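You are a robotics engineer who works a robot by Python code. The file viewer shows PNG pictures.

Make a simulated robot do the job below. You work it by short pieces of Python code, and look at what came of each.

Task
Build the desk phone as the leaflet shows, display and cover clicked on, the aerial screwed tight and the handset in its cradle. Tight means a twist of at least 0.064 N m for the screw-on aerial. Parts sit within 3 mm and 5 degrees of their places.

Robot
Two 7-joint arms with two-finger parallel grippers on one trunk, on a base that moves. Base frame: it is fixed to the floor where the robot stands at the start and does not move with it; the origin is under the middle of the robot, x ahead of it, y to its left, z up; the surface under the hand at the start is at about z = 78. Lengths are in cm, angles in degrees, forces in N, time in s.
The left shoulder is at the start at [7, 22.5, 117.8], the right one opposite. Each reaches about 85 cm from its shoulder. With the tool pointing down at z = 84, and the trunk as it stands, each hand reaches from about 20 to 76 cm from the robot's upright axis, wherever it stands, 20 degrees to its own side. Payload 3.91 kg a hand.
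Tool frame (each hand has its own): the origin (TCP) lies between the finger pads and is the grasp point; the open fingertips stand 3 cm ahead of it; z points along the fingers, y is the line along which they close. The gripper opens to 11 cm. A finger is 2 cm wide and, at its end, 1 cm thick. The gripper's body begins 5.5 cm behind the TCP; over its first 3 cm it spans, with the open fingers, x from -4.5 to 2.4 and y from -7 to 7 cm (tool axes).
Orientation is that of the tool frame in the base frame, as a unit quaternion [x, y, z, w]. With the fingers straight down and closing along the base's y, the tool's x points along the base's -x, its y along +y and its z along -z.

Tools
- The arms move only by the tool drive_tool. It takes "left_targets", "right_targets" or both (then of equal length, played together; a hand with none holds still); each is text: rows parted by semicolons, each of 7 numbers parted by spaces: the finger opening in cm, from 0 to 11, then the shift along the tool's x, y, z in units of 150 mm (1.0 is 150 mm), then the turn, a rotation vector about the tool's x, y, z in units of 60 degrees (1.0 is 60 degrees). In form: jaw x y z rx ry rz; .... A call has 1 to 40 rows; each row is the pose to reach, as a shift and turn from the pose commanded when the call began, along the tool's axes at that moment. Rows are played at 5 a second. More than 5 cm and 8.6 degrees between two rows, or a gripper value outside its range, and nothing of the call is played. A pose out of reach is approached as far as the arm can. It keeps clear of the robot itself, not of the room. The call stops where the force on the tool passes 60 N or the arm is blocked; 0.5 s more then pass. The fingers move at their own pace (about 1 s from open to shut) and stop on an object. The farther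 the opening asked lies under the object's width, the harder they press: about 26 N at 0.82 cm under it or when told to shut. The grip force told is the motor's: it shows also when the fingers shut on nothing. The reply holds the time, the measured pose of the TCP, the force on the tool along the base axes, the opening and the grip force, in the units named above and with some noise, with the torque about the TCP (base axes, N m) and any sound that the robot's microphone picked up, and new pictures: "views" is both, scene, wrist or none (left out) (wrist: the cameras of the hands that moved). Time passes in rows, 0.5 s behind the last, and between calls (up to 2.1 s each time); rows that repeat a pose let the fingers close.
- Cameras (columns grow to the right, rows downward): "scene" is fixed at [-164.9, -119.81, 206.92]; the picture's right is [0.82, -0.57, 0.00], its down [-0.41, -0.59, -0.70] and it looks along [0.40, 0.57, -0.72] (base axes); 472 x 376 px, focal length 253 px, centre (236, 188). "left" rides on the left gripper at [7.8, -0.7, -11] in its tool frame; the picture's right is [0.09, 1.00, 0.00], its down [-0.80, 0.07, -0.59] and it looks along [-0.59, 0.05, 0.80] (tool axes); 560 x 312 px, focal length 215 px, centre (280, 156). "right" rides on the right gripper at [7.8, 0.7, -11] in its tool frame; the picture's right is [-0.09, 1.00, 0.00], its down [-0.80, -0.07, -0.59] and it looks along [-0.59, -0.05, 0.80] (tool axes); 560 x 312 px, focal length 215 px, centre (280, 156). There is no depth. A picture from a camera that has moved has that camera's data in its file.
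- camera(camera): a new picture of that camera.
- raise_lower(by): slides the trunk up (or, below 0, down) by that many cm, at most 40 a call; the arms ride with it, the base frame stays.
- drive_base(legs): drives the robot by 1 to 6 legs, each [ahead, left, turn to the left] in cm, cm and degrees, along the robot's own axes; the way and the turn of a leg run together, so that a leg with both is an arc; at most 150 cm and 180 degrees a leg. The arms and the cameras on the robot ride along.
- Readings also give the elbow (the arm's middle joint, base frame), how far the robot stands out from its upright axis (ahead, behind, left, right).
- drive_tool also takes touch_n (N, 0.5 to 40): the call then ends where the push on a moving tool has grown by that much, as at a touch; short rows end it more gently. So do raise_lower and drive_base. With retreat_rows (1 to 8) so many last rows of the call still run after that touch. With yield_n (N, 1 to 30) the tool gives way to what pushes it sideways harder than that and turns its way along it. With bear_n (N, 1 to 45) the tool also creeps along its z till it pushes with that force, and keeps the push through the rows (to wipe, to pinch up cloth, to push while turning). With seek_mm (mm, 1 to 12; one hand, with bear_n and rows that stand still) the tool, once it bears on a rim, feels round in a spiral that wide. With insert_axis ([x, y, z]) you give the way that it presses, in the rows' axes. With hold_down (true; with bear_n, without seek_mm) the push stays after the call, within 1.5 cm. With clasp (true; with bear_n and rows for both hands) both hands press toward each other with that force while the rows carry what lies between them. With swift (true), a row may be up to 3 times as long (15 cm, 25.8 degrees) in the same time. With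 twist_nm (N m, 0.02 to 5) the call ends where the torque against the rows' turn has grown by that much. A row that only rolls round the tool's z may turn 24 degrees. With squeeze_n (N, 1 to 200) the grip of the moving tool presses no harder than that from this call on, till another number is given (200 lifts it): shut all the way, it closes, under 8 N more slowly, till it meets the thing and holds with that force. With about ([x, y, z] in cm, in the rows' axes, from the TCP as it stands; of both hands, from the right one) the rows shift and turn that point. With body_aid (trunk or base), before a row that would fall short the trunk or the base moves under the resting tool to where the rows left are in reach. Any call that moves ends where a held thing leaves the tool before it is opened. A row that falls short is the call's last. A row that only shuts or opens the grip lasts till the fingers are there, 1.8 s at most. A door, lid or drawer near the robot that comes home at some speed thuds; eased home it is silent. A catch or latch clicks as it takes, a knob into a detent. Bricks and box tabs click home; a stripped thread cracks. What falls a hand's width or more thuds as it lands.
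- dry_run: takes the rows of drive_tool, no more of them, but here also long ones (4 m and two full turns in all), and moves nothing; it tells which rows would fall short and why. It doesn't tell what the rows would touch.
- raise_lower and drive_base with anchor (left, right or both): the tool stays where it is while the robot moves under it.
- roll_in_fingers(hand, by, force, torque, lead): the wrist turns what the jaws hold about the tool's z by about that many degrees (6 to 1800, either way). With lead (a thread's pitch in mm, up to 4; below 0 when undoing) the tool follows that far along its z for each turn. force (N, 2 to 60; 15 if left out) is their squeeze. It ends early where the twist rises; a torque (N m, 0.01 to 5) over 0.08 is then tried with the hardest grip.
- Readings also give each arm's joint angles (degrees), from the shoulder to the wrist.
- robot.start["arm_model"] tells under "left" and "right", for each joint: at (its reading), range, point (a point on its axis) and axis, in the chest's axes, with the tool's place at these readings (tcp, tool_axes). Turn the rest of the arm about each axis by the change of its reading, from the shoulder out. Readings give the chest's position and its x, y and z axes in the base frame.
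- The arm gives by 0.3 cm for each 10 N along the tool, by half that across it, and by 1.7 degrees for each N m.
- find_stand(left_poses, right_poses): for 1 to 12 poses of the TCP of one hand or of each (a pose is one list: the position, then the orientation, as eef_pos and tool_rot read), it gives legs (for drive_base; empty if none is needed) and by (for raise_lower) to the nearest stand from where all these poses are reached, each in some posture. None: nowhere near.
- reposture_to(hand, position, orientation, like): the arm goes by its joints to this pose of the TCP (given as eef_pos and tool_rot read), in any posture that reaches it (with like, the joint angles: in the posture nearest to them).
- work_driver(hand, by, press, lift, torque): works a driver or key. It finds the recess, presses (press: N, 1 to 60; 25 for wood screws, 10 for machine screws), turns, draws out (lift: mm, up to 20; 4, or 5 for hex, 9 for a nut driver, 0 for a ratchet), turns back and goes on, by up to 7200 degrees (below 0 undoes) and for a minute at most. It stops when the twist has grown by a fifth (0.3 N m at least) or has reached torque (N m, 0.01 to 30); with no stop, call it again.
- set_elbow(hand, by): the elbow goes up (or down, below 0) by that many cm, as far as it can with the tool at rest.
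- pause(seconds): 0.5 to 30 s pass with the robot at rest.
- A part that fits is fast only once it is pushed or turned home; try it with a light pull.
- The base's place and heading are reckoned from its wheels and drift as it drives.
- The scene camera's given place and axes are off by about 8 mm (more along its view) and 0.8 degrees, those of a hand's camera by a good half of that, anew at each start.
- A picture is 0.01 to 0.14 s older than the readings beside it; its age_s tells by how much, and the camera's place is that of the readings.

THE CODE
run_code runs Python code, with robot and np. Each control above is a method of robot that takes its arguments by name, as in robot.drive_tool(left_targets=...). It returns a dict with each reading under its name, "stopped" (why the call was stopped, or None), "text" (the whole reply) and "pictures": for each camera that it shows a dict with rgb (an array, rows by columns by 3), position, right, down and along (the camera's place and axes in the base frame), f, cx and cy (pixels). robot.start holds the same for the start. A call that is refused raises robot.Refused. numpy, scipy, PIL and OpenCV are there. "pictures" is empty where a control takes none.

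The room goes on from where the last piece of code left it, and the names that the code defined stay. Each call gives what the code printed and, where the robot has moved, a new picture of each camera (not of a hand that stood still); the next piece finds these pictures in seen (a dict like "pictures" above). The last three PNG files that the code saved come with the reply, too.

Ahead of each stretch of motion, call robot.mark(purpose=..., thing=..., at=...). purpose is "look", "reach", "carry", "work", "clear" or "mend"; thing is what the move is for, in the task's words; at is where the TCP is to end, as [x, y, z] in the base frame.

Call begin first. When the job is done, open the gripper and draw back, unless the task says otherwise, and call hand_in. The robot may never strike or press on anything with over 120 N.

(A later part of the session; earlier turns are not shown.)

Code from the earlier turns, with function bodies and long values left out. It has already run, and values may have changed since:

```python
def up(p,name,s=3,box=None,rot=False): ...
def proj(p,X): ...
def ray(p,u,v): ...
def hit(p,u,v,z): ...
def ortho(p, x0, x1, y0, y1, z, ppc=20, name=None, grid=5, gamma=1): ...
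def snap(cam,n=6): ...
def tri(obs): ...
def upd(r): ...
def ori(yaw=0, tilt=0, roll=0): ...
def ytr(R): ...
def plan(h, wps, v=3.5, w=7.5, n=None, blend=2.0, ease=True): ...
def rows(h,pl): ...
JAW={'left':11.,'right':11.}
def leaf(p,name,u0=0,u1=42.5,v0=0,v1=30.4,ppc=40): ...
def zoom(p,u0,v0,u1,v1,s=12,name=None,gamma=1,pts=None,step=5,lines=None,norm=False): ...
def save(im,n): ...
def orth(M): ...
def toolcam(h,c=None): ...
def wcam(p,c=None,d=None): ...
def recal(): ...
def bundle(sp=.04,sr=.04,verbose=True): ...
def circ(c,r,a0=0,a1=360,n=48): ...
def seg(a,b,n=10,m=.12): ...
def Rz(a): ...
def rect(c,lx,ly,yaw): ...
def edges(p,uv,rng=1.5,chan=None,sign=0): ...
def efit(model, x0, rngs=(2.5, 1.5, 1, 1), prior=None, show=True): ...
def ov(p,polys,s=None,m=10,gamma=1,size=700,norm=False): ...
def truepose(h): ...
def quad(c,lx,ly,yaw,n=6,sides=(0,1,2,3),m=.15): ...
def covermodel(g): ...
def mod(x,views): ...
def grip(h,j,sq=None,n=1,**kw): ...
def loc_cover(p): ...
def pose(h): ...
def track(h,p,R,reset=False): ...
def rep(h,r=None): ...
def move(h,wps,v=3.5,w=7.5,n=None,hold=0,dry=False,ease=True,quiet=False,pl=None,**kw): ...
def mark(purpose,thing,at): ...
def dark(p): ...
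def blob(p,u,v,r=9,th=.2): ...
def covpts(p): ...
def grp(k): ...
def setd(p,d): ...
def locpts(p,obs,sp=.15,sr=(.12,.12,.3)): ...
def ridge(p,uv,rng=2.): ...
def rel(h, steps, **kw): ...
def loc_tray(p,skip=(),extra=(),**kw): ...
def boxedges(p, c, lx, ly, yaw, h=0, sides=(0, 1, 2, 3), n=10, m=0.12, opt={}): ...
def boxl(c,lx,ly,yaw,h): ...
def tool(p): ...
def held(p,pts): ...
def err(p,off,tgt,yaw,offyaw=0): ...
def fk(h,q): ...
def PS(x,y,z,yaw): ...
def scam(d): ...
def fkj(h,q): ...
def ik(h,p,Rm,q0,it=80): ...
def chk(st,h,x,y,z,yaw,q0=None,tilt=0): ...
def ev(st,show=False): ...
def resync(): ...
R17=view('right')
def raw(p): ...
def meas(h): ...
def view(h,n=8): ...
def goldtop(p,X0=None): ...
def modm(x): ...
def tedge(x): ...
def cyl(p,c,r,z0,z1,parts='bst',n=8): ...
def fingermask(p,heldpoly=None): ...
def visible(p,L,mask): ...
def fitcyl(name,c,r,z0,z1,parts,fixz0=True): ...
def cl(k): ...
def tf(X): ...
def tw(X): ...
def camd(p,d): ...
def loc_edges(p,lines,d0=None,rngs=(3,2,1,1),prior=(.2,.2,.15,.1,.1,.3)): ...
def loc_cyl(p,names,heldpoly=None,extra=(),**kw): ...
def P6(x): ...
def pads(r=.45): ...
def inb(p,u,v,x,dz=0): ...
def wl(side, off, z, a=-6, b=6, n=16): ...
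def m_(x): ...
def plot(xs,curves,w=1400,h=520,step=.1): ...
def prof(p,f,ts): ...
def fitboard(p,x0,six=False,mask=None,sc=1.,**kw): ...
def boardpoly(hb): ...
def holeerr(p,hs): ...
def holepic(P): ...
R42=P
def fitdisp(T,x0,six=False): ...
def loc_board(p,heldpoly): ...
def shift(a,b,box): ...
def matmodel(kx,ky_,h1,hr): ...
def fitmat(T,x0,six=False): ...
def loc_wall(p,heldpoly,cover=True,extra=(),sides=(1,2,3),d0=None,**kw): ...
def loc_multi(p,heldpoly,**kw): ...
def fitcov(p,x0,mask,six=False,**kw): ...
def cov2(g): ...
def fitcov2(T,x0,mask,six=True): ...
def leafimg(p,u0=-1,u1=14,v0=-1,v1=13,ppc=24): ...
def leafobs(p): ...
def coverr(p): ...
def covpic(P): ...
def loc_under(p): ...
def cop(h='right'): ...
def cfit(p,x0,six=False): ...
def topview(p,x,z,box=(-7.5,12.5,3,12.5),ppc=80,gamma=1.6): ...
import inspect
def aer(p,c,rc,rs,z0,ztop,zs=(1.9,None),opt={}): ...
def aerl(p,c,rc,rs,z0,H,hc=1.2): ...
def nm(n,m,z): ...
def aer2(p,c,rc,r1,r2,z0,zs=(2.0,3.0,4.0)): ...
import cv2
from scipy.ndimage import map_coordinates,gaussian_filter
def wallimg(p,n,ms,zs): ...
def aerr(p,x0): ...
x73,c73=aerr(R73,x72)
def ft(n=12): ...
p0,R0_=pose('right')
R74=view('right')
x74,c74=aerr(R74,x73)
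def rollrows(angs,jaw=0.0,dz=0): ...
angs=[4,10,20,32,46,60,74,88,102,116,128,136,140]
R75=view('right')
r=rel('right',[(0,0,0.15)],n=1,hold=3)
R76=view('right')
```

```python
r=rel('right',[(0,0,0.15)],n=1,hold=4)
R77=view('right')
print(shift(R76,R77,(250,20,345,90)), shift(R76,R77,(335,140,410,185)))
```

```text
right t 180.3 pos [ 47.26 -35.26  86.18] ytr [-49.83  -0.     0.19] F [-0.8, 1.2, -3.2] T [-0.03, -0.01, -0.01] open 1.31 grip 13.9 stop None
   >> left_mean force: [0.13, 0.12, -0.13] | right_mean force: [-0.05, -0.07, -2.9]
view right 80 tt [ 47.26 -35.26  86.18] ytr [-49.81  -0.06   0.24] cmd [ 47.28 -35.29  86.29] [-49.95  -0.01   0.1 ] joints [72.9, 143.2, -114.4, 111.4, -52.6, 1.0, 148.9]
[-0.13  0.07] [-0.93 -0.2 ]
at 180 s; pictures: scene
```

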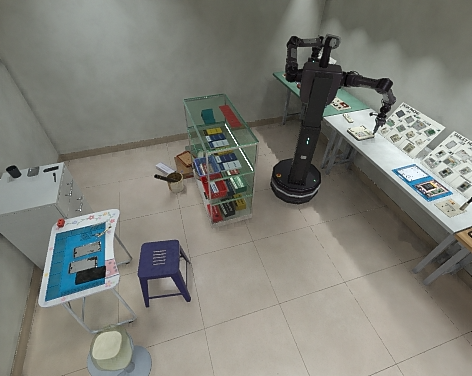

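```python
r=rel('right',[(0,0,-0.17)],n=1)
r=upd(robot.roll_in_fingers(hand='right',by=720,force=14,torque=0.08,lead=1.0))
resync(); JAW['right']=r['right_opening']; rep('right',r)
print(r['text'])
R78=view('right'); up(R78,'a.png',2.5,rot=True)
```

```text
right t 180.9 pos [ 47.23 -35.36  86.18] ytr [-49.85   0.03   0.19] F [0.1, -0.1, -0.3] T [-0.04, 0.05, 0.01] open 1.31 grip 14.0 stop None
right t 211.7 pos [ 47.33 -35.36  86.01] ytr [-50.29  -0.32  -0.27] F [0.0, -0.1, 0.5] T [0.0, 0.0, 0.02] open 2.21 grip 0.0 stop None
   >> left_mean force: [0.36, -0.04, -0.02] | right_mean force: [-0.1, 0.05, -0.09] | fingers rolled: 720.0 | strokes: 5
t: 211.7
left_eef_pos: [42.43, 42.58, 112.79]
left_tool_rot: [-0.367, 0.93, 0.0, -0.001]
left_force: [-0.5, 0.2, 0.2]
left_mean force: [0.36, -0.04, -0.02]
left_ft_torque: [-0.03, 0.0, 0.02]
left_opening: 10.98
left_grip_force: 0.0
left_joint angles: [122.7, 8.3, -111.4, 75.7, -83.3, 35.1, 153.2]
left_elbow: [12.67, 44.92, 139.36]
right_eef_pos: [46.92, -35.59, 85.98]
right_tool_rot: [0.428, 0.904, -0.001, -0.004]
right_force: [0.0, -0.1, 0.5]
right_mean force: [-0.1, 0.05, -0.09]
right_ft_torque: [0.0, 0.0, 0.02]
right_opening: 2.21
right_grip_force: 0.0
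right_joint angles: [46.1, 133.9, -112.6, 113.1, -28.9, 8.9, 161.5]
right_elbow: [31.75, -33.8, 137.23]
trunk travel left (down, up): [-73.5, 20.5]
robot x, y, heading: [6.31, 4.27, 42.9]
stands out: [57.8, 26.5, 32.2, 62.1]
chest position: [6.34, 4.39, 124.15]
chest axes: [[0.7297, 0.6837, -0.0022], [-0.6837, 0.7297, 0.0022], [0.0031, -0.0001, 1.0]]
fingers rolled: 720.0
strokes: 5
view right 81 tt [ 47.33 -35.36  86.01] ytr [-50.37  -0.27  -0.24] cmd [ 47.33 -35.36  86.01] [-50.29  -0.32  -0.27] joints [46.1, 133.9, -112.6, 113.1, -28.9, 8.9, 161.5]
at 212 s; pictures: scene, right, a.png
```

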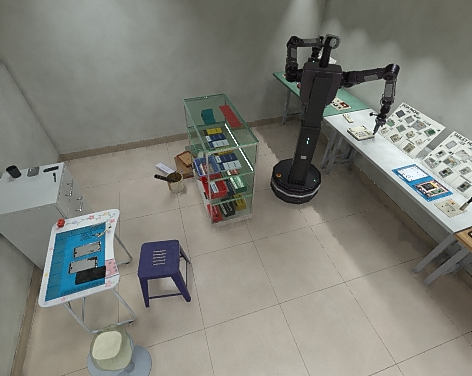

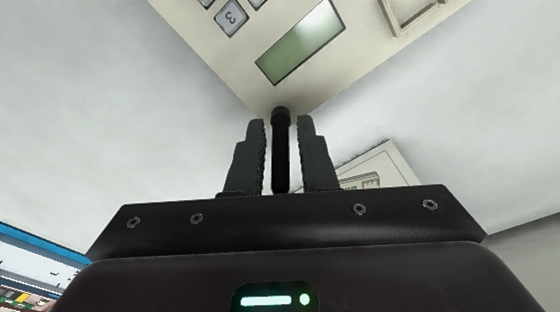

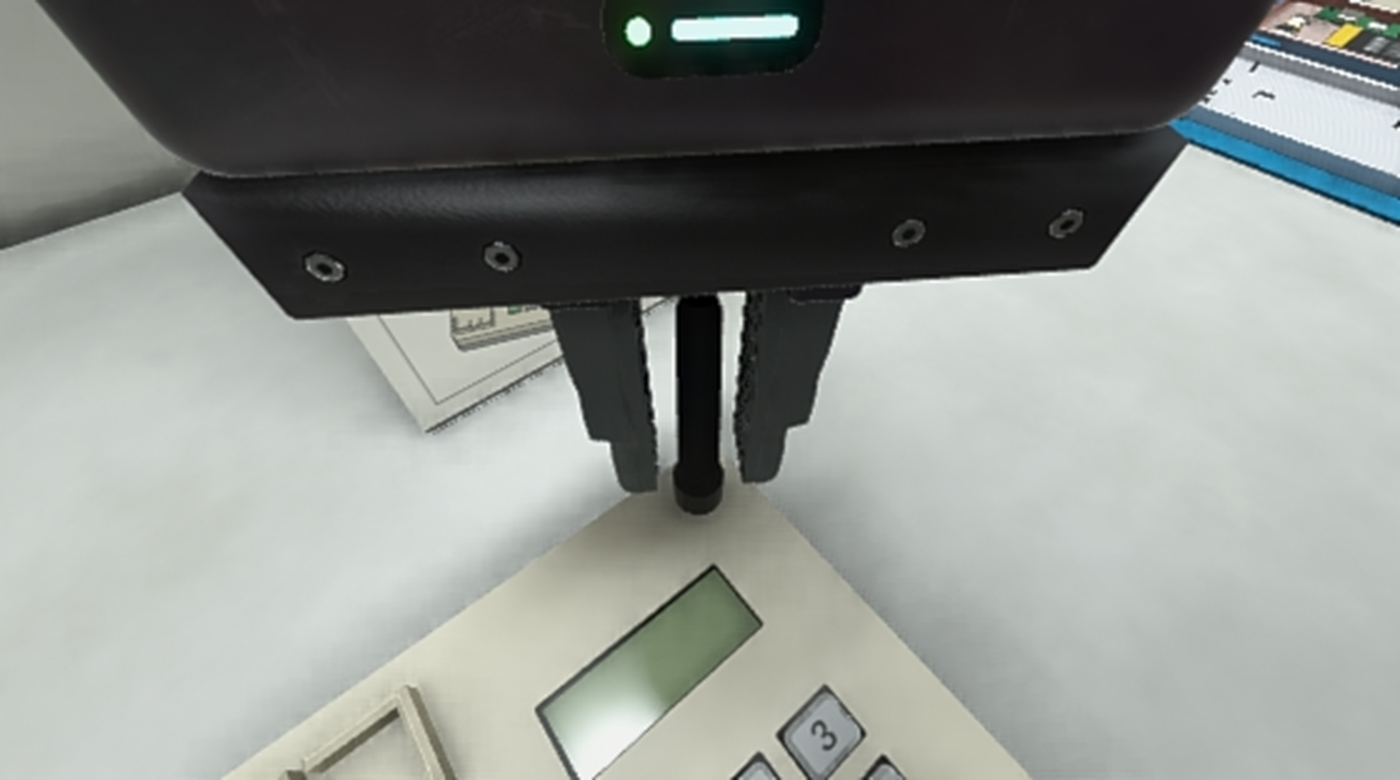

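```python
def coverH(a,b,mask):
    ga=np.asarray(a['rgb'],np.float32).mean(2);gb=np.asarray(b['rgb'],np.float32).mean(2)
    ga=ga-gaussian_filter(ga,3);gb=gb-gaussian_filter(gb,3)
    Hm=np.eye(3,dtype=np.float32)
    cc,Hm=cv2.findTransformECC(ga,gb,Hm,cv2.MOTION_HOMOGRAPHY,(3,200,1e-6),mask,3)
    return Hm,cc
# window corners in cover frame from R71/R76
def cw(x,pts): return np.array(x[:3])+Rz(x[3]).apply(np.array(pts,float))
for p in (R76,R78):
    x=cfit(p,x74); print(x, cw(x,[10.23,-4.11,0]))
zoom(R76,245,0,355,130,7,'a.png',gamma=0.7,step=10)
zoom(R78,245,0,355,130,7,'b.png',gamma=0.7,step=10)
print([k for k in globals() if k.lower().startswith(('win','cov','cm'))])
```

```text
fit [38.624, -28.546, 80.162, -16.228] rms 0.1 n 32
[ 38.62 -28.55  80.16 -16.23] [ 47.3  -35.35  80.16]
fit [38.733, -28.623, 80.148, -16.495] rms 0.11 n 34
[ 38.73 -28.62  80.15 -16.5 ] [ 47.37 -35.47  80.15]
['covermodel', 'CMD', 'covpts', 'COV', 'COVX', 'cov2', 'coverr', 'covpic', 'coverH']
at 212 s; pictures: a.png, b.png
```

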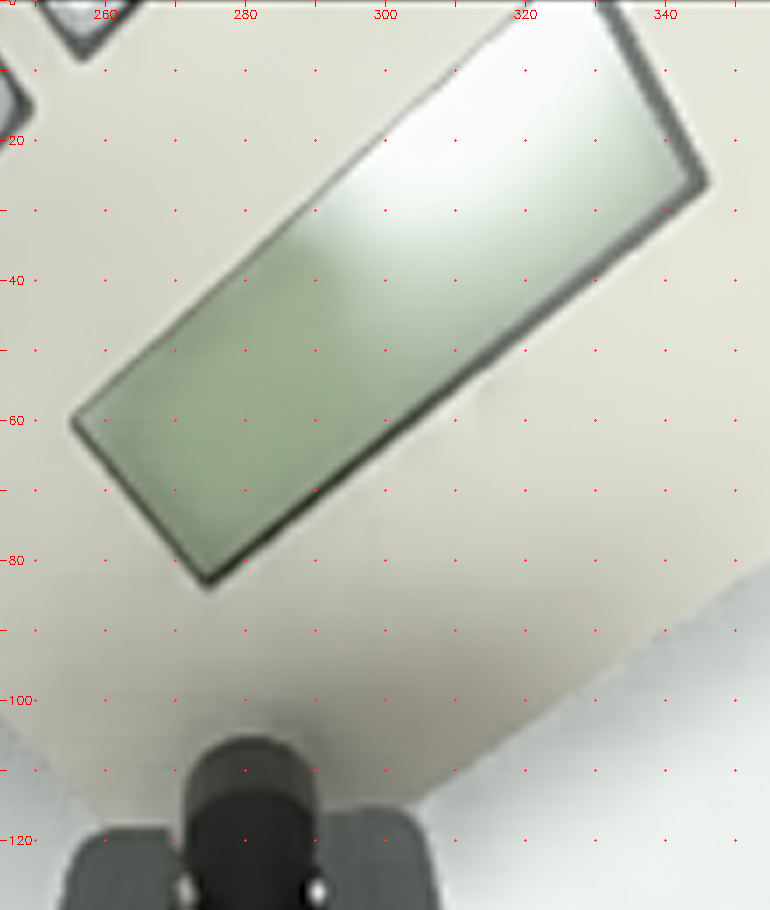

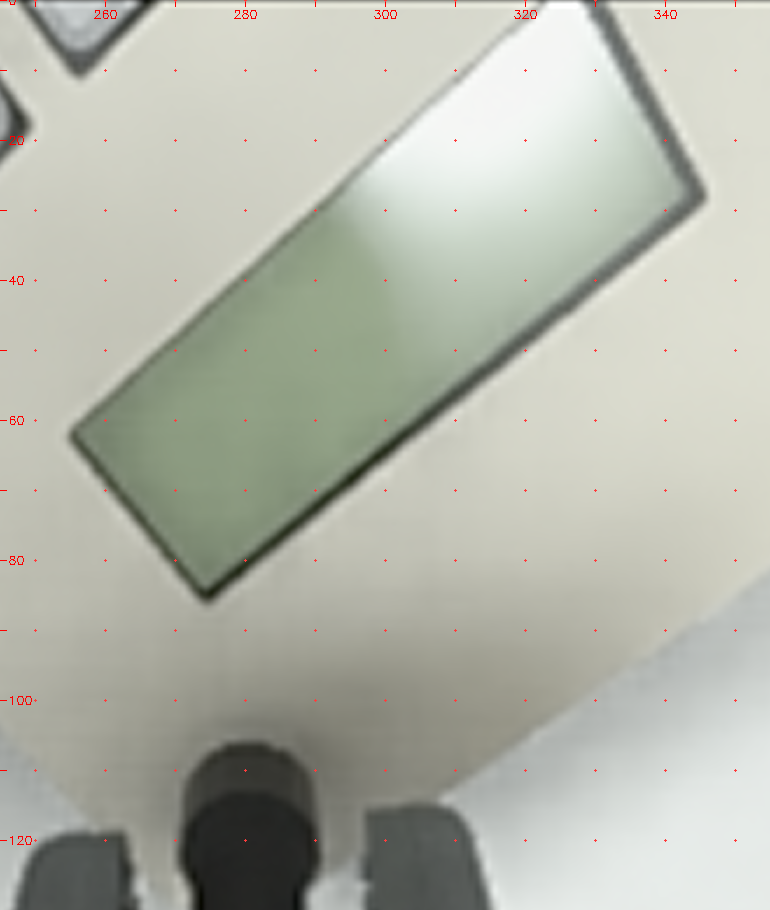

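```python
r=upd(robot.roll_in_fingers(hand='right',by=1080,force=14,torque=0.08,lead=1.0))
resync(); JAW['right']=r['right_opening']; rep('right',r)
print(r['text'])
R79=view('right'); up(R79,'a.png',2.5,rot=True)
```

```text
right t 246.4 pos [ 47.11 -35.32  86.07] ytr [159.29   0.24   0.75] F [0.1, -0.4, -0.1] T [0.0, -0.01, 0.0] open 2.21 grip 0.0 stop the twist at the wrist rose to the torque asked for
   >> left_mean force: [0.15, -0.09, -0.06] | right_mean force: [0.24, 0.32, -0.48] | fingers rolled: 569.0 | strokes: 6 | stopped: the twist at the wrist rose to the torque asked for
t: 246.4
left_eef_pos: [42.44, 42.59, 112.8]
left_tool_rot: [-0.367, 0.93, 0.0, -0.001]
left_force: [0.0, 0.5, 0.0]
left_mean force: [0.15, -0.09, -0.06]
left_ft_torque: [-0.01, 0.0, 0.04]
left_opening: 10.98
left_grip_force: 0.1
left_joint angles: [122.7, 8.4, -111.4, 75.8, -83.3, 35.1, 153.3]
left_elbow: [12.83, 45.23, 139.72]
right_eef_pos: [46.71, -35.64, 86.05]
right_tool_rot: [0.983, -0.184, -0.004, 0.006]
right_force: [0.1, -0.4, -0.1]
right_mean force: [0.24, 0.32, -0.48]
right_ft_torque: [0.0, -0.01, 0.0]
right_opening: 2.21
right_grip_force: 0.0
right_joint angles: [-4.8, 125.0, -97.0, 114.4, 10.0, 10.8, -27.8]
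right_elbow: [44.79, -25.14, 139.68]
trunk travel left (down, up): [-73.5, 20.5]
robot x, y, heading: [6.31, 4.27, 42.9]
stands out: [57.8, 26.5, 32.2, 66.9]
chest position: [6.48, 4.36, 124.03]
chest axes: [[0.7297, 0.6837, -0.0027], [-0.6837, 0.7297, 0.0022], [0.0035, 0.0002, 1.0]]
fingers rolled: 569.0
strokes: 6
stopped: the twist at the wrist rose to the torque asked for
view right 82 tt [ 47.11 -35.32  86.07] ytr [159.32   0.16   0.73] cmd [ 47.11 -35.32  86.07] [159.29   0.24   0.75] joints [-4.8, 125.0, -97.0, 114.4, 10.0, 10.8, -27.8]
at 246 s; pictures: scene, right, a.png
```

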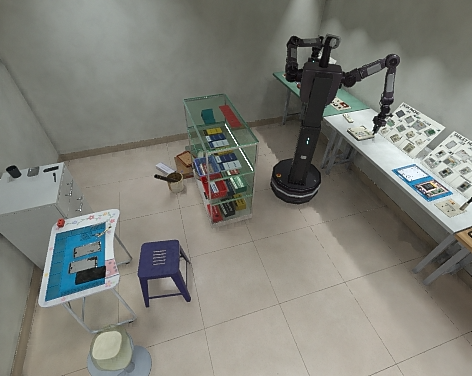

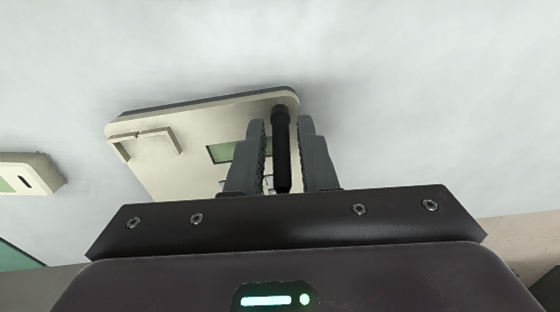

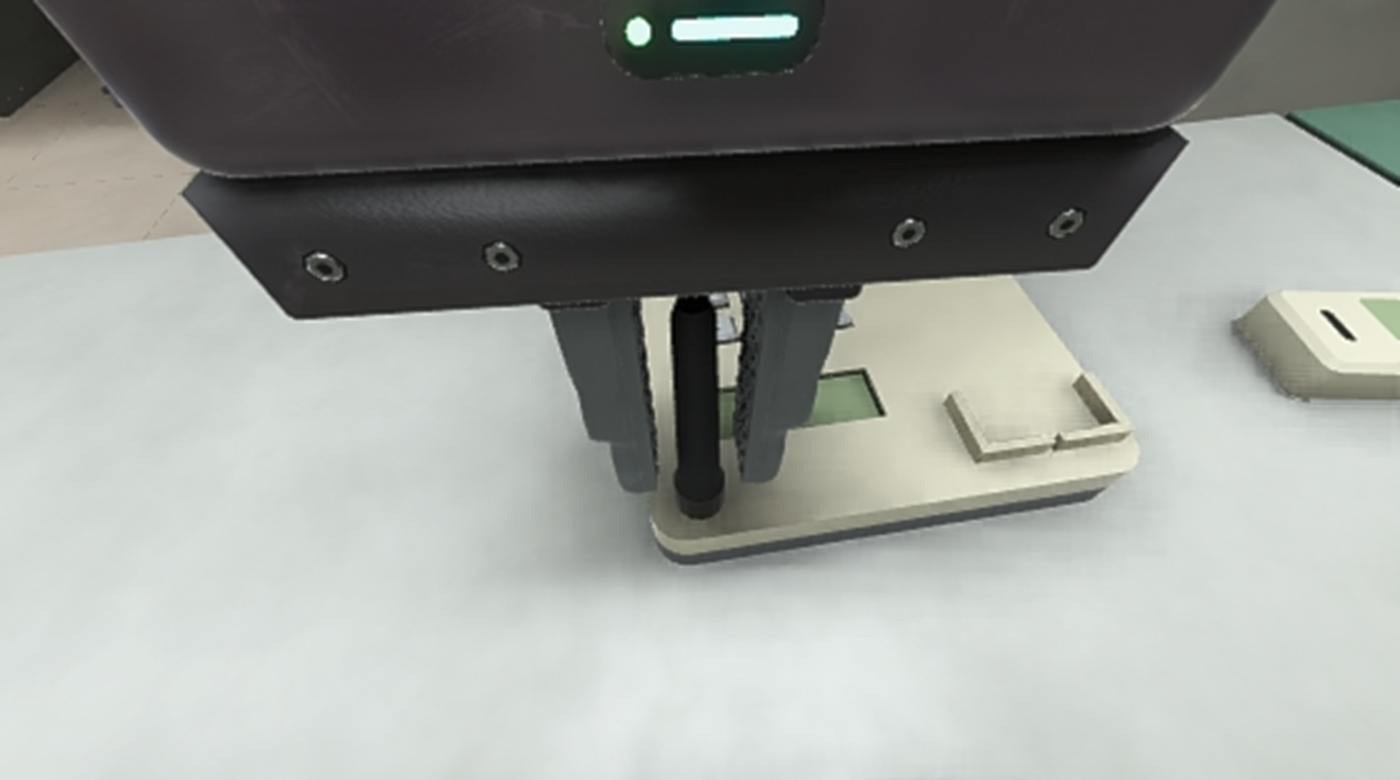

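```python
p0,R0_=pose('right')
mark('work','aerial',list(p0))
r=grip('right',0.0,9)
R80=view('right')
Ts=[]
for i in range(5):
    r=upd(robot.drive_tool(right_targets=rollrows([2.0])))
    rep('right',r); Ts.append(r['right_ft_torque'][2])
    if np.mean(Ts[-2:])>0.13: break
resync()
R81=view('right')
print(Ts, shift(R80,R81,(100,95,240,170)), shift(R80,R81,(2,145,70,200)))
```

```text
right t 247.7 pos [ 47.12 -35.33  86.02] ytr [159.62  -0.06   0.63] F [0.7, 1.2, 2.7] T [0.05, -0.04, -0.06] open 1.31 grip 7.9 stop None
   >> left_mean force: [0.05, 0.14, -0.08] | right_mean force: [-0.25, 0.06, 1.38]
view right 83 tt [ 47.12 -35.33  86.02] ytr [159.64   0.01   0.58] cmd [ 47.11 -35.32  86.07] [159.29   0.24   0.75] joints [-4.7, 125.0, -97.2, 114.3, 10.4, 10.7, -28.2]
right t 248.3 pos [ 47.12 -35.33  86.1 ] ytr [157.67   0.25   0.58] F [-0.7, 0.3, 2.8] T [0.03, 0.01, 0.08] open 1.33 grip 7.9 stop None
right t 248.8 pos [ 47.07 -35.3   86.1 ] ytr [155.78  -0.33   0.63] F [1.0, -0.2, 2.4] T [-0.02, -0.02, 0.09] open 1.34 grip 7.8 stop None
right t 249.4 pos [ 47.08 -35.32  86.06] ytr [153.61  -0.09   0.7 ] F [0.7, -0.4, 2.5] T [0.06, -0.01, 0.05] open 1.33 grip 7.9 stop None
right t 249.8 pos [ 47.16 -35.35  86.04] ytr [151.7    0.03   0.87] F [0.1, -0.1, 2.2] T [0.03, -0.01, 0.03] open 1.33 grip 8.3 stop None
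right t 250.2 pos [ 47.13 -35.3   86.08] ytr [149.76  -0.06   1.05] F [-0.1, -1.3, 2.1] T [-0.03, 0.0, 0.05] open 1.33 grip 7.8 stop None
view right 84 tt [ 47.13 -35.3   86.08] ytr [149.8   -0.06   1.04] cmd [ 47.13 -35.3   86.08] [149.76  -0.06   1.05] joints [-3.0, 125.2, -97.5, 114.5, 8.4, 10.6, -18.9]
Traceback (most recent call last):
  File "code125", line 12, in <module>
    print(Ts, shift(R80,R81,(100,95,240,170)), shift(R80,R81,(2,145,70,200)))
                                               ~~~~~^^^^^^^^^^^^^^^^^^^^^^^^
  File "code71", line 7, in shift
    cc,Wm=cv2.findTransformECC(g(a)[v0:v1,u0:u1].copy(),g(b),Wm,cv2.MOTION_TRANSLATION,(3,100,1e-5),None,3);return np.round(Wm[:,2]-[u0,v0],2)
          ~~~~~~~~~~~~~~~~~~~~^^^^^^^^^^^^^^^^^^^^^^^^^^^^^^^^^^^^^^^^^^^^^^^^^^^^^^^^^^^^^^^^^^^^^^^^^^^^^
cv2.error: OpenCV(4.12.0) /io/opencv/modules/video/src/ecc.cpp:589: error: (-7:Iterations do not converge) The algorithm stopped before its convergence. The correlation is going to be minimized. Images may be uncorrelated or non-overlapped in function 'findTransformECC'
at 250 s; pictures: scene, right
```

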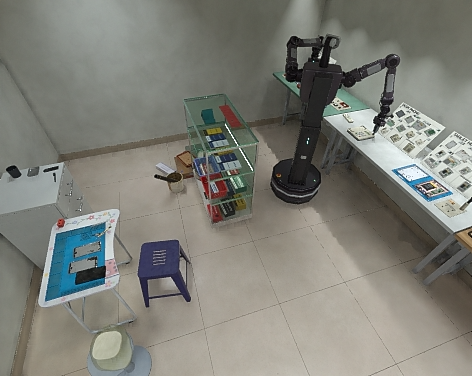

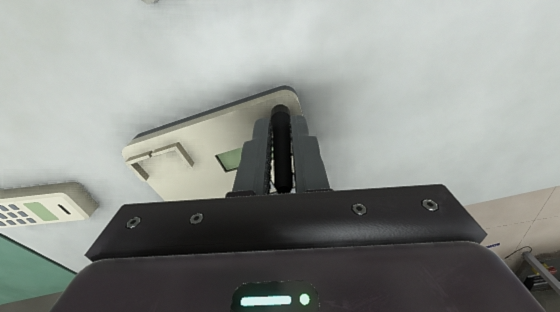

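```python
Ts2=[]
for i in range(6):
    r=upd(robot.drive_tool(right_targets=rollrows([1.5,3.0]),squeeze_n=17))
    rep('right',r); Ts2.append(r['right_ft_torque'][2])
    if (len(Ts2)>=2 and np.mean(Ts2[-2:])>0.125) or (len(Ts2)>=4 and np.mean(Ts2[-4:])>0.1) or Ts2[-1]>0.16: break
resync()
R82=view('right')
print(Ts2,np.mean(Ts2))
```

```text
right t 250.9 pos [ 47.24 -35.22  86.02] ytr [146.59   0.15   0.62] F [-0.7, 0.3, -0.2] T [-0.06, 0.03, 0.1] open 1.29 grip 16.0 stop None
right t 251.6 pos [ 47.24 -35.23  86.  ] ytr [143.63  -0.14   0.66] F [-0.4, 0.6, 0.6] T [0.01, -0.01, 0.13] open 1.29 grip 17.2 stop None
right t 252.2 pos [ 47.2  -35.27  86.04] ytr [140.56   0.04   0.6 ] F [-0.7, 0.4, 2.3] T [-0.01, -0.02, 0.1] open 1.29 grip 16.6 stop None
right t 253.3 pos [ 47.12 -35.34  86.  ] ytr [137.58  -0.17   0.66] F [-1.0, -1.2, -0.9] T [-0.02, 0.03, 0.13] open 1.29 grip 16.2 stop None
view right 85 tt [ 47.12 -35.34  86.  ] ytr [137.66  -0.2    0.63] cmd [ 47.12 -35.34  86.  ] [137.58  -0.17   0.66] joints [-0.4, 125.5, -98.8, 114.6, 7.1, 10.7, -7.8]
[0.1, 0.13, 0.1, 0.13] 0.115
at 253 s; pictures: scene, right
```

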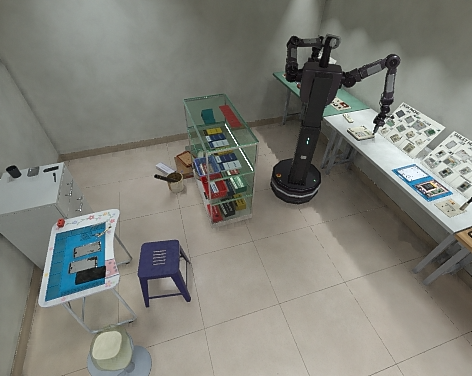

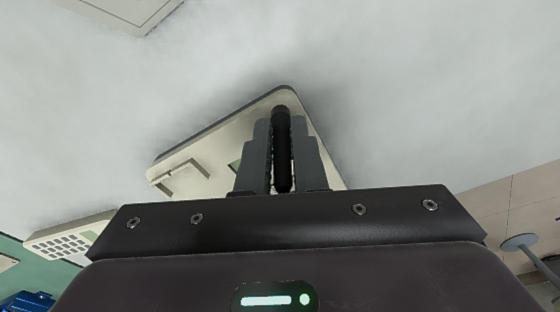

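```python
print([k for k in r.keys()])
HC=np.array([54.9,-3,80.4])
for k in [k for k in list(globals()) if k[0] in 'R' and k[1:].isdigit()]:
    p=globals()[k]
    if not isinstance(p,dict) or 'rgb' not in p: continue
    a=np.ravel(proj(p,HC)); d=(HC-np.array(p['position']))@np.array(p['along'])
    if d>0 and 0<a[0]<560 and 0<a[1]<312 and (a[1]<180 or a[0]<80 or a[0]>490): print(k,a.round(0),round(d,1))
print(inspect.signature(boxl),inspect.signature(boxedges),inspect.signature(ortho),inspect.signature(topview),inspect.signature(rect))
save(ov(R82,boxl(HC,15,4.6,60,2.4),size=900,gamma=1.5),'a.png')
save(ov(R42,boxl(HC,15,4.6,60,2.4),size=900,gamma=1.5),'b.png')
save(ov(R17,boxl(HC,15,4.6,60,2.4),size=900,gamma=1.5),'c.png')
```

```text
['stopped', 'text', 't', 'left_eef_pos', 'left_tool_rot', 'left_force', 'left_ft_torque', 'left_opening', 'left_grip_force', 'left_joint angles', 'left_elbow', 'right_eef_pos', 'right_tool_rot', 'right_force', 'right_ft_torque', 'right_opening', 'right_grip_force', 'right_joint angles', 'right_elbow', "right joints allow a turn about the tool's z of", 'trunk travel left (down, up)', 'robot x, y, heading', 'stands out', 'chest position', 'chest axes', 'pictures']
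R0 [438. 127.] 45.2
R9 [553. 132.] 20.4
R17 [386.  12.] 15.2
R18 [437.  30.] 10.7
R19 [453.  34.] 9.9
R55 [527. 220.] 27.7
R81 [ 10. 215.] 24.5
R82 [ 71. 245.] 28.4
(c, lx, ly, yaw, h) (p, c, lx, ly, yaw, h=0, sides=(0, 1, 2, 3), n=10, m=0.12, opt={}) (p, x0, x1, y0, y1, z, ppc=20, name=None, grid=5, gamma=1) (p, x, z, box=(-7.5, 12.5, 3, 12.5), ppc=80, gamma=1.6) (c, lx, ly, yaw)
at 253 s; pictures: a.png, b.png, c.png
```

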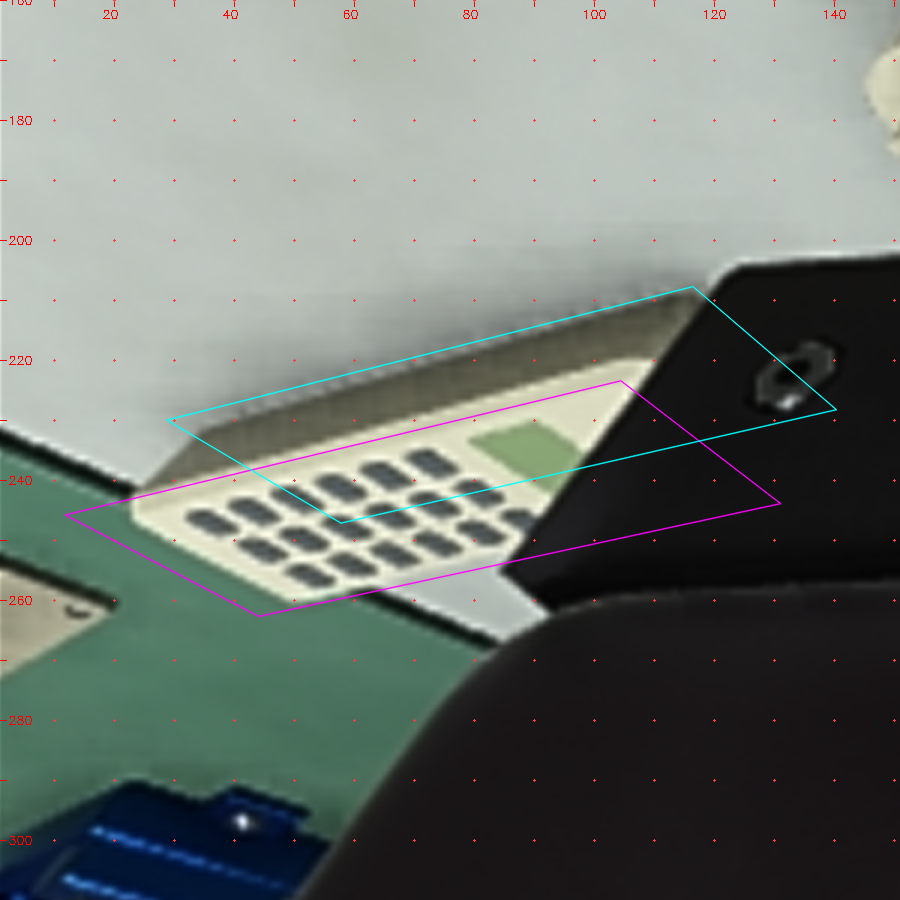

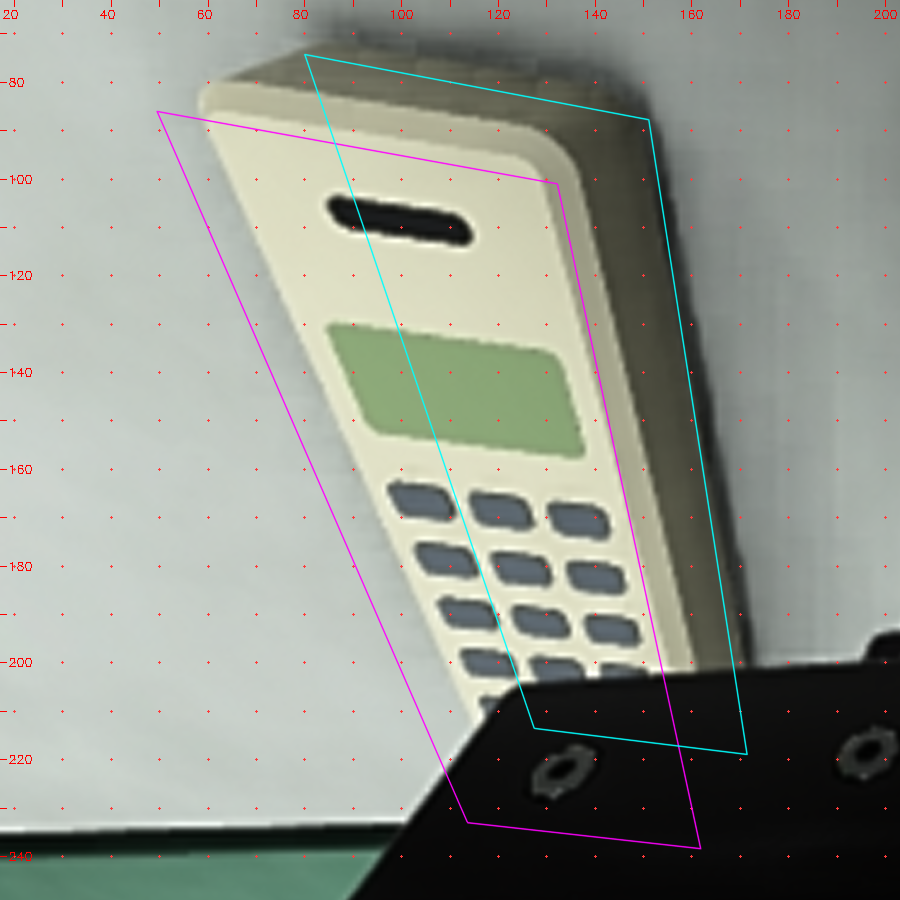

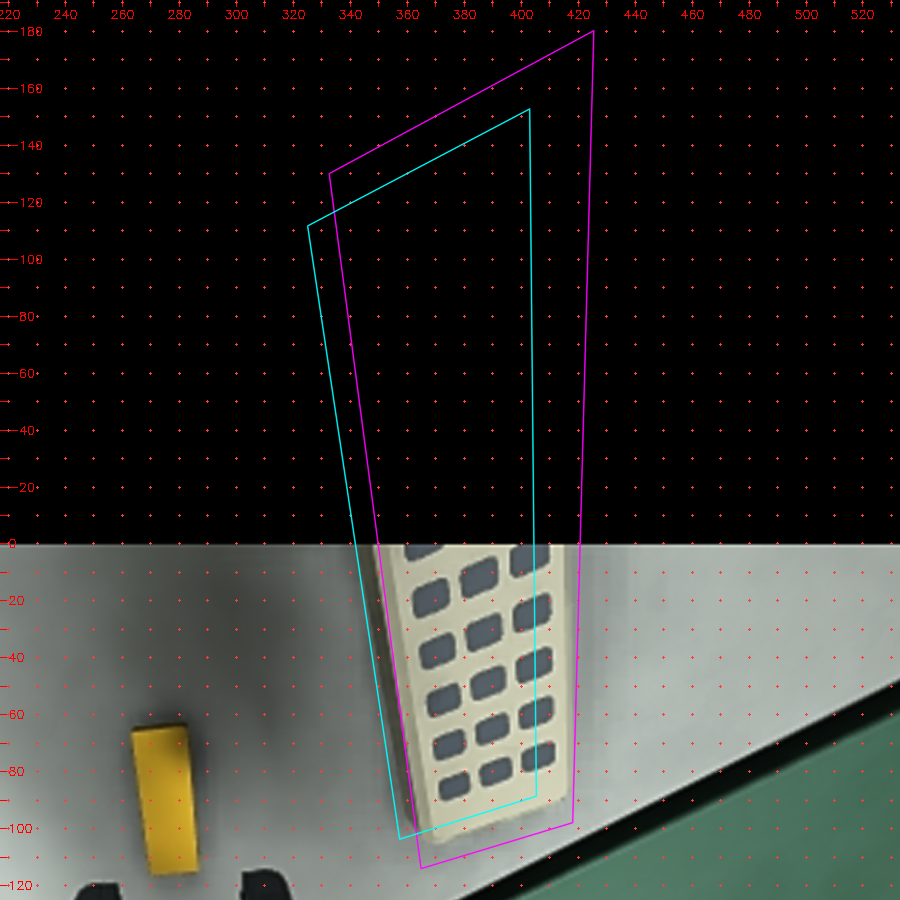

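```python
def hmodel(x):
    c=np.array([x[0],x[1],x[2]]);M=[]
    for p in (R42,R17,R82):
        for (pp,l,o) in boxedges(p,c,x[4],x[5],x[3],0):
            uv=proj(p,l)
            ok=(uv[:,1]>3)
            if p is R42: ok&=uv[:,1]<198
            if p is R82: ok&=(uv[:,0]<85+(255-uv[:,1])*0.7-3)&(uv[:,1]<257)
            key=(id(p),len(M))
            ok=OKM.setdefault(key,ok)
            M.append((p,l[ok],o))
    return [m for m in M if len(m[1])>=3]
OKM={}
xh=efit(hmodel,[54.85,-3.3,80.1,60,13.9,3.9],rngs=(3,2,1.5,1))
save(ov(R42,[rect(np.array(xh[:3]),xh[4],xh[5],xh[3])]+boxl(np.array(xh[:3])-[0,0,0.3],xh[4]+0.6,xh[5]+0.6,xh[3],xh[2]-0.3-77.95),size=800,gamma=1.5),'a.png')
save(ov(R82,[rect(np.array(xh[:3]),xh[4],xh[5],xh[3])]+boxl(np.array(xh[:3])-[0,0,0.3],xh[4]+0.6,xh[5]+0.6,xh[3],xh[2]-0.3-77.95),size=800,gamma=1.5),'b.png')
```

```text
fit [57.881, 1.845, 80.056, 62.922, 2.438, 4.233] rms 0.37 n 23
at 253 s; pictures: a.png, b.png
```

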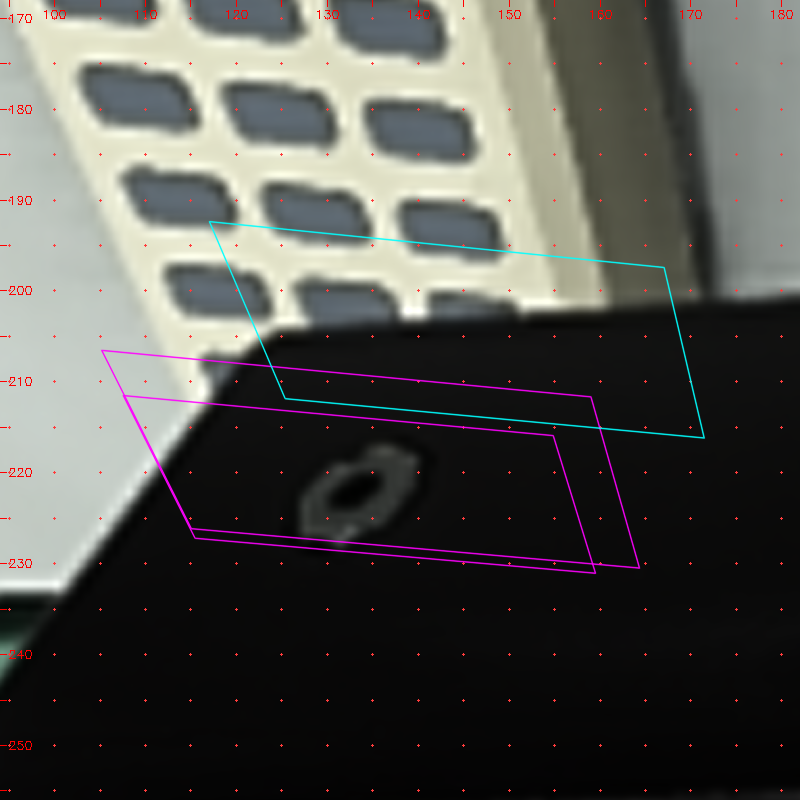

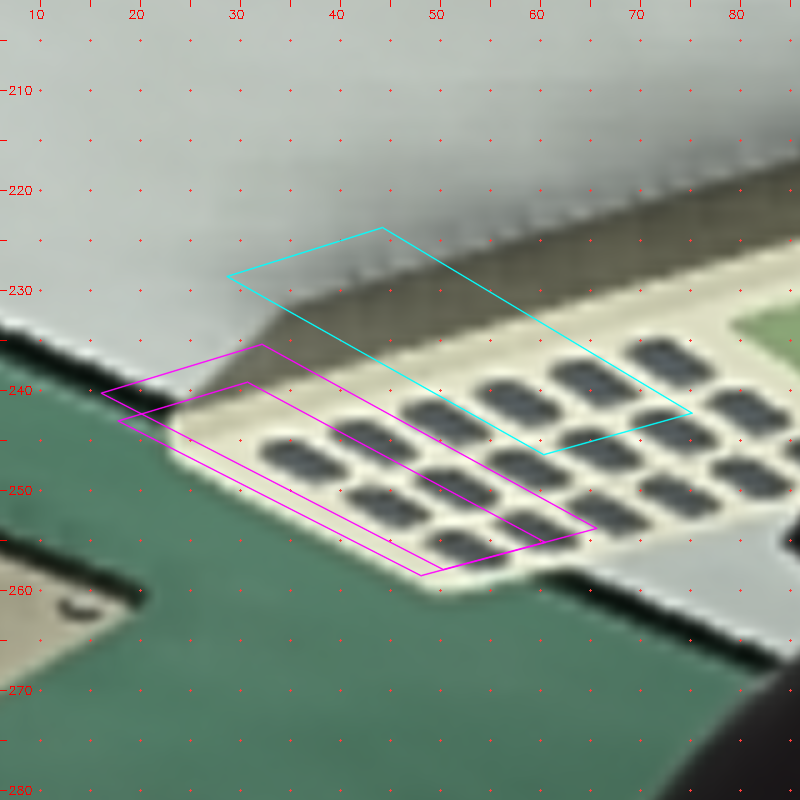

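```python
from scipy import ndimage as ndi
def blobs(p,box,th=0.62,amin=12,amax=400):
    u0,v0,u1,v1=box
    g=np.asarray(p['rgb'],float)[v0:v1,u0:u1,0]
    bg=ndi.grey_closing(g,size=(19,19))
    L,n=ndi.label(g<th*bg);o=[]
    for i in range(1,n+1):
        m=L==i
        if amin<m.sum()<amax and not(m[0].any() or m[-1].any() or m[:,0].any() or m[:,-1].any()):
            cy,cx=ndi.center_of_mass(m);o.append((cx+u0,cy+v0,m.sum()))
    return np.array(o)
e=Rz(60)
for nmz,p,box in [('42',R42,(75,95,160,198)),('17',R17,(358,0,415,95)),('82',R82,(28,232,88,260))]:
    B=blobs(p,box)
    for z in (80.15,):
        P=np.array([e.inv().apply(hit(p,b[0],b[1],z)-[54.85,-3.3,0]) for b in B])
        print(nmz,z,[tuple(q) for q in P[np.lexsort((P[:,1],P[:,0].round(0)))][:,:2].round(2).tolist()])
for p,uv in [(R42,(92,91)),(R17,(392,96.5)),(R42,(140,140)),(R42,(82,140))]:
    print(e.inv().apply(hit(p,uv[0],uv[1],80.15)-[54.85,-3.3,0]))
```

```text
42 80.15 [(-6.13, 0.1), (-1.03, -0.96), (-1.08, 0.22), (-1.11, 1.41), (0.25, -0.92), (0.21, 0.28), (0.16, 1.46), (1.5, 0.32), (1.45, 1.5), (1.54, -0.85)]
17 80.15 [(0.31, -1.05), (0.28, 0.13), (1.61, -1.0), (1.57, 0.18), (1.53, 1.37), (2.9, -0.97), (2.86, 0.22), (2.82, 1.42), (4.18, -0.95), (4.15, 0.27), (4.11, 1.46), (5.48, -0.89), (5.45, 0.31), (5.41, 1.51)]
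82 80.15 [(-0.86, -1.05), (-0.9, 0.16), (0.42, -0.98), (0.39, 0.23), (0.36, 1.44), (1.75, -0.95), (1.71, 0.25), (1.67, 1.47), (3.02, -0.89), (2.99, 0.32), (2.96, 1.52), (4.32, -0.85), (4.33, 0.35), (4.28, 1.56), (5.63, -0.81), (5.58, 0.38), (5.61, 1.61)]
[-7.26 -0.02 80.15]
[ 7.04  0.35 80.15]
[-4.12  2.21 80.15]
[-3.29 -1.81 80.15]
at 253 s; pictures: none, as the robot has not moved
```

```python
p0,R0_=pose('right')
ah=Rz(137.6).apply([1,0,0])
mark('clear','aerial',list(p0+3*ah+[0,0,2.5]))
r=grip('right',3.5)
HC=np.array([54.64,-3.27,80.15]);RH=ori(61.8)
W=[(p0+3.5*ah+[0,0,2.0],ori(137.6),4.0),(np.array([46.5,-24,89.5]),ori(112),5.5),(np.array([53.8,-6.0,87.5]),ori(66),7.0),(np.array([HC[0],HC[1],84.3]),RH,7.0)]
move('right',W,dry=True)
mark('reach','handset',[HC[0],HC[1],81.6])
r=move('right',W)
R83=view('right'); up(R83,'a.png',2.5,rot=True)
```

```text
right t 254.9 pos [ 47.2  -35.28  86.02] ytr [137.61  -0.12   0.71] F [0.7, 0.2, -0.4] T [0.0, -0.01, 0.01] open 3.48 grip 0.1 stop None
   >> left_mean force: [0.0, 0.18, -0.05] | right_mean force: [0.03, -0.23, -0.17]
14 every row is in reach
right t 258.4 pos [54.86 -3.29 84.24] ytr [61.46 -0.22 -0.09] F [1.1, -0.6, -0.1] T [-0.01, 0.03, -0.04] open 7.09 grip 0.1 stop None
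view right 86 tt [54.86 -3.29 84.24] ytr [61.53 -0.22 -0.05] cmd [54.75 -3.28 84.27] [61.63 -0.11 -0.05] joints [1.4, 93.0, -32.4, 120.8, -61.4, -12.9, 98.8]
at 258 s; pictures: scene, right, a.png
```

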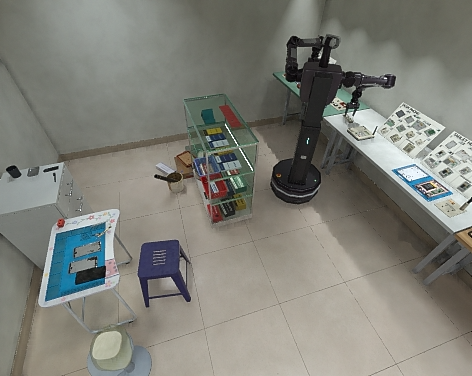

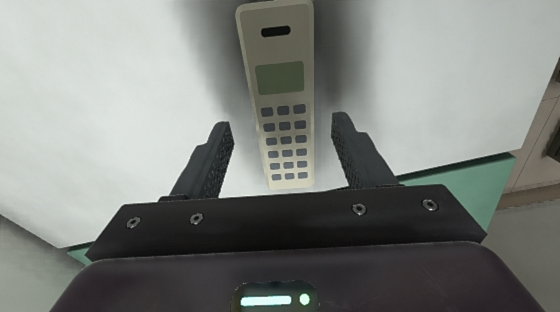

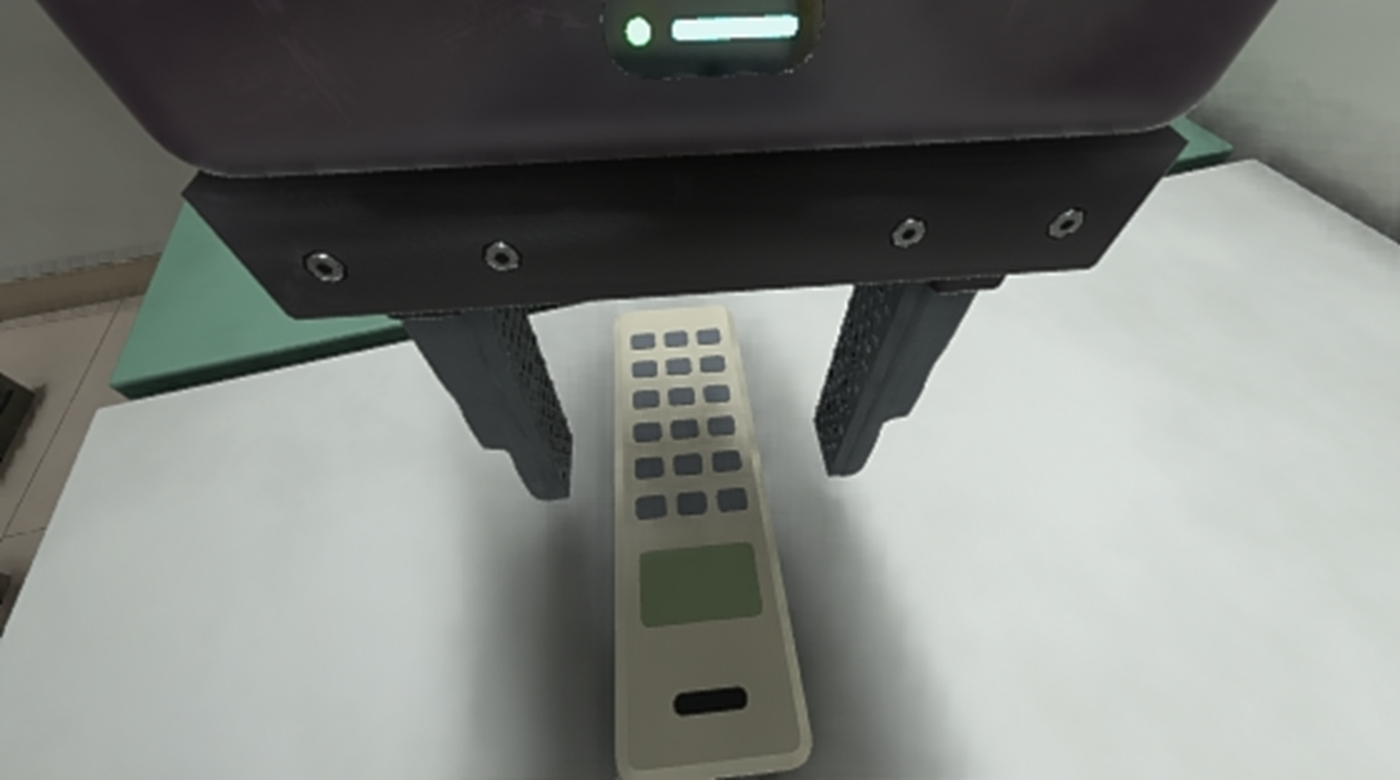

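```python
B=blobs(R83,(255,100,312,185),th=0.8)
print(len(B))
P=np.array([hit(R83,b[0],b[1],80.15) for b in B])
Q=Rz(61.8).inv().apply(P-HC)
ix=np.round((Q[:,0]-0.36)/1.3);iy=np.round(Q[:,1]/1.2)
from scipy.optimize import least_squares
s=least_squares(lambda x:(Rz(x[2]).apply(np.c_[ix*x[3],iy*x[4],0*ix])[:,:2]+x[:2]-P[:,:2]).ravel(),[54.8,-3,61.8,1.3,1.2]); print(s.x.round(3).tolist(),np.abs(s.fun).max())
K2=np.r_[s.x[:2],80.15];HY=s.x[2]
save(topview(R83,[K2[0],K2[1],80.15,HY],0.0,box=(-9,8.5,-3.5,3.5),ppc=70,gamma=1.0),'a.png')
save(topview(R83,[K2[0],K2[1],80.15,HY],80.15,box=(-9,8.5,-3.5,3.5),ppc=70,gamma=1.0),'b.png')
```

```text
18
[54.819, -2.905, 61.884, 1.295, 1.193] 0.021010012908845965
at 258 s; pictures: a.png, b.png
```

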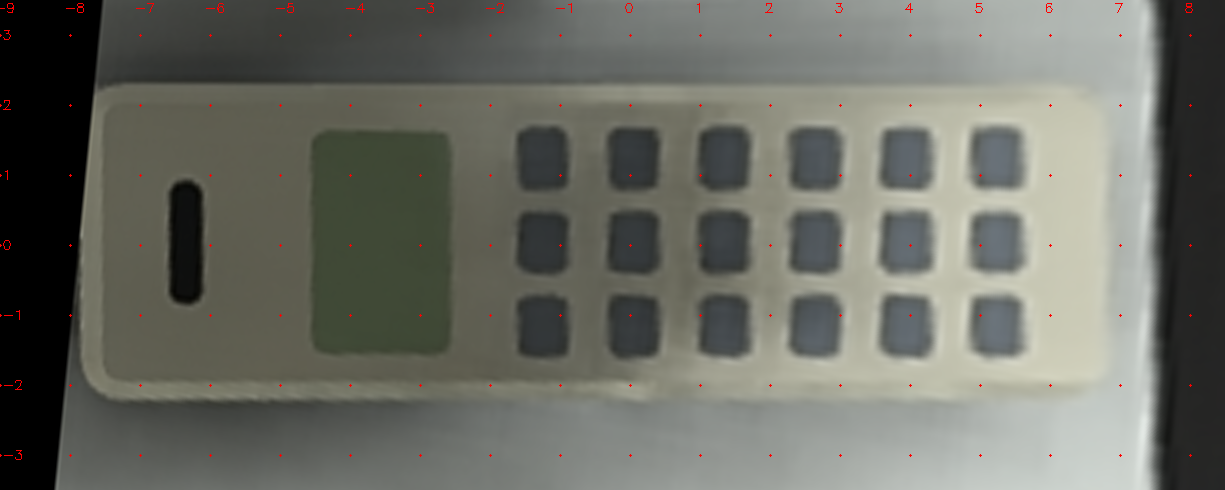

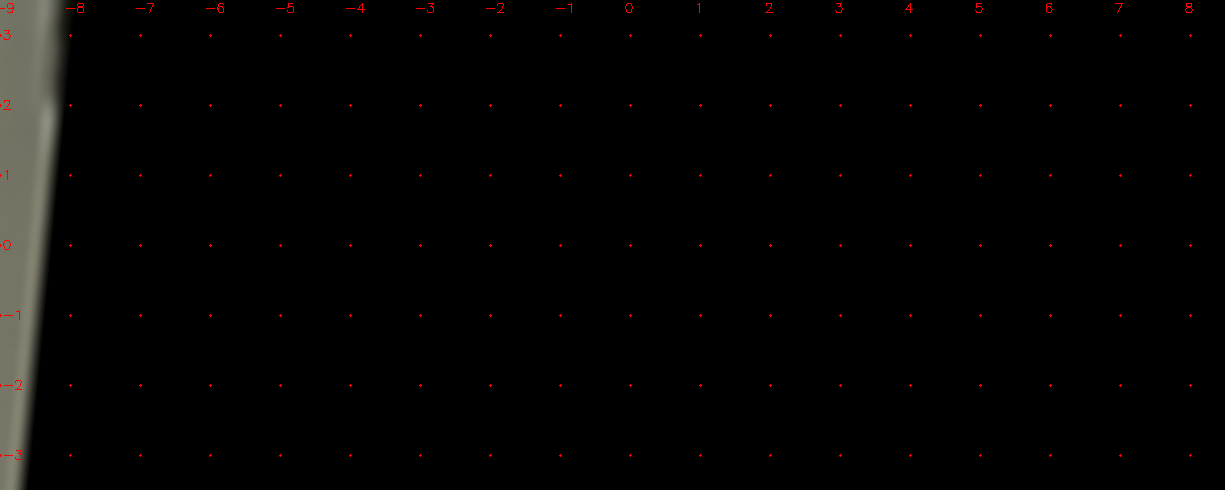

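```python
def hfit(p,c0,yaw0,box,z=None):
    B=blobs(p,box,th=0.8,amax=900)
    uv=B[:,:2]+0.5
    P=np.array([hit(p,b[0],b[1],c0[2]) for b in uv]);Q=Rz(yaw0).inv().apply(P-c0)
    ix=np.round((Q[:,0]-0.41)/1.3);iy=np.round(Q[:,1]/1.2)
    ok=(ix>=-1)&(ix<=4)&(np.abs(iy)<=1);ix,iy,uv=ix[ok],iy[ok],uv[ok]
    f=lambda x:(proj(p,Rz(x[3]).apply(np.c_[ix*1.3+0.41,iy*1.2,0*ix])+x[:3])-uv).ravel()
    s=least_squares(f,[*c0,yaw0]);print('handset',s.x.round(3).tolist(),'n',len(ix),'rms',np.sqrt((s.fun**2).mean()).round(2));return s.x
h83=hfit(R83,HC,61.8,(255,100,312,185))
d=np.array([54.614,-3.204,81.6])-R83['tt']
mark('reach','handset',[54.61,-3.2,81.6])
r=rel('right',[(d[0],d[1],d[2],0.35,6.0)],v=1.0)
R84=view('right');h84=hfit(R84,h83[:3],h83[3],(245,105,325,192))
print(Rz(61.9).inv().apply(h84[:3]-R84['tt']))
```

```text
handset [54.624, -3.199, 80.13, 61.952] n 18 rms 0.09
right t 259.6 pos [54.45 -3.14 81.71] ytr [62.02 -0.3   0.1 ] F [0.6, 0.5, 0.9] T [-0.02, 0.0, -0.02] open 6.09 grip 0.0 stop None
view right 87 tt [54.45 -3.14 81.71] ytr [61.98 -0.35  0.18] cmd [54.49 -3.18 81.65] [62.   -0.17  0.  ] joints [0.3, 88.2, -33.4, 117.8, -61.0, -16.5, 95.7]
handset [54.601, -3.241, 80.118, 61.776] n 15 rms 0.09
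[-0.02 -0.18 -1.59]
at 260 s; pictures: scene, right
```

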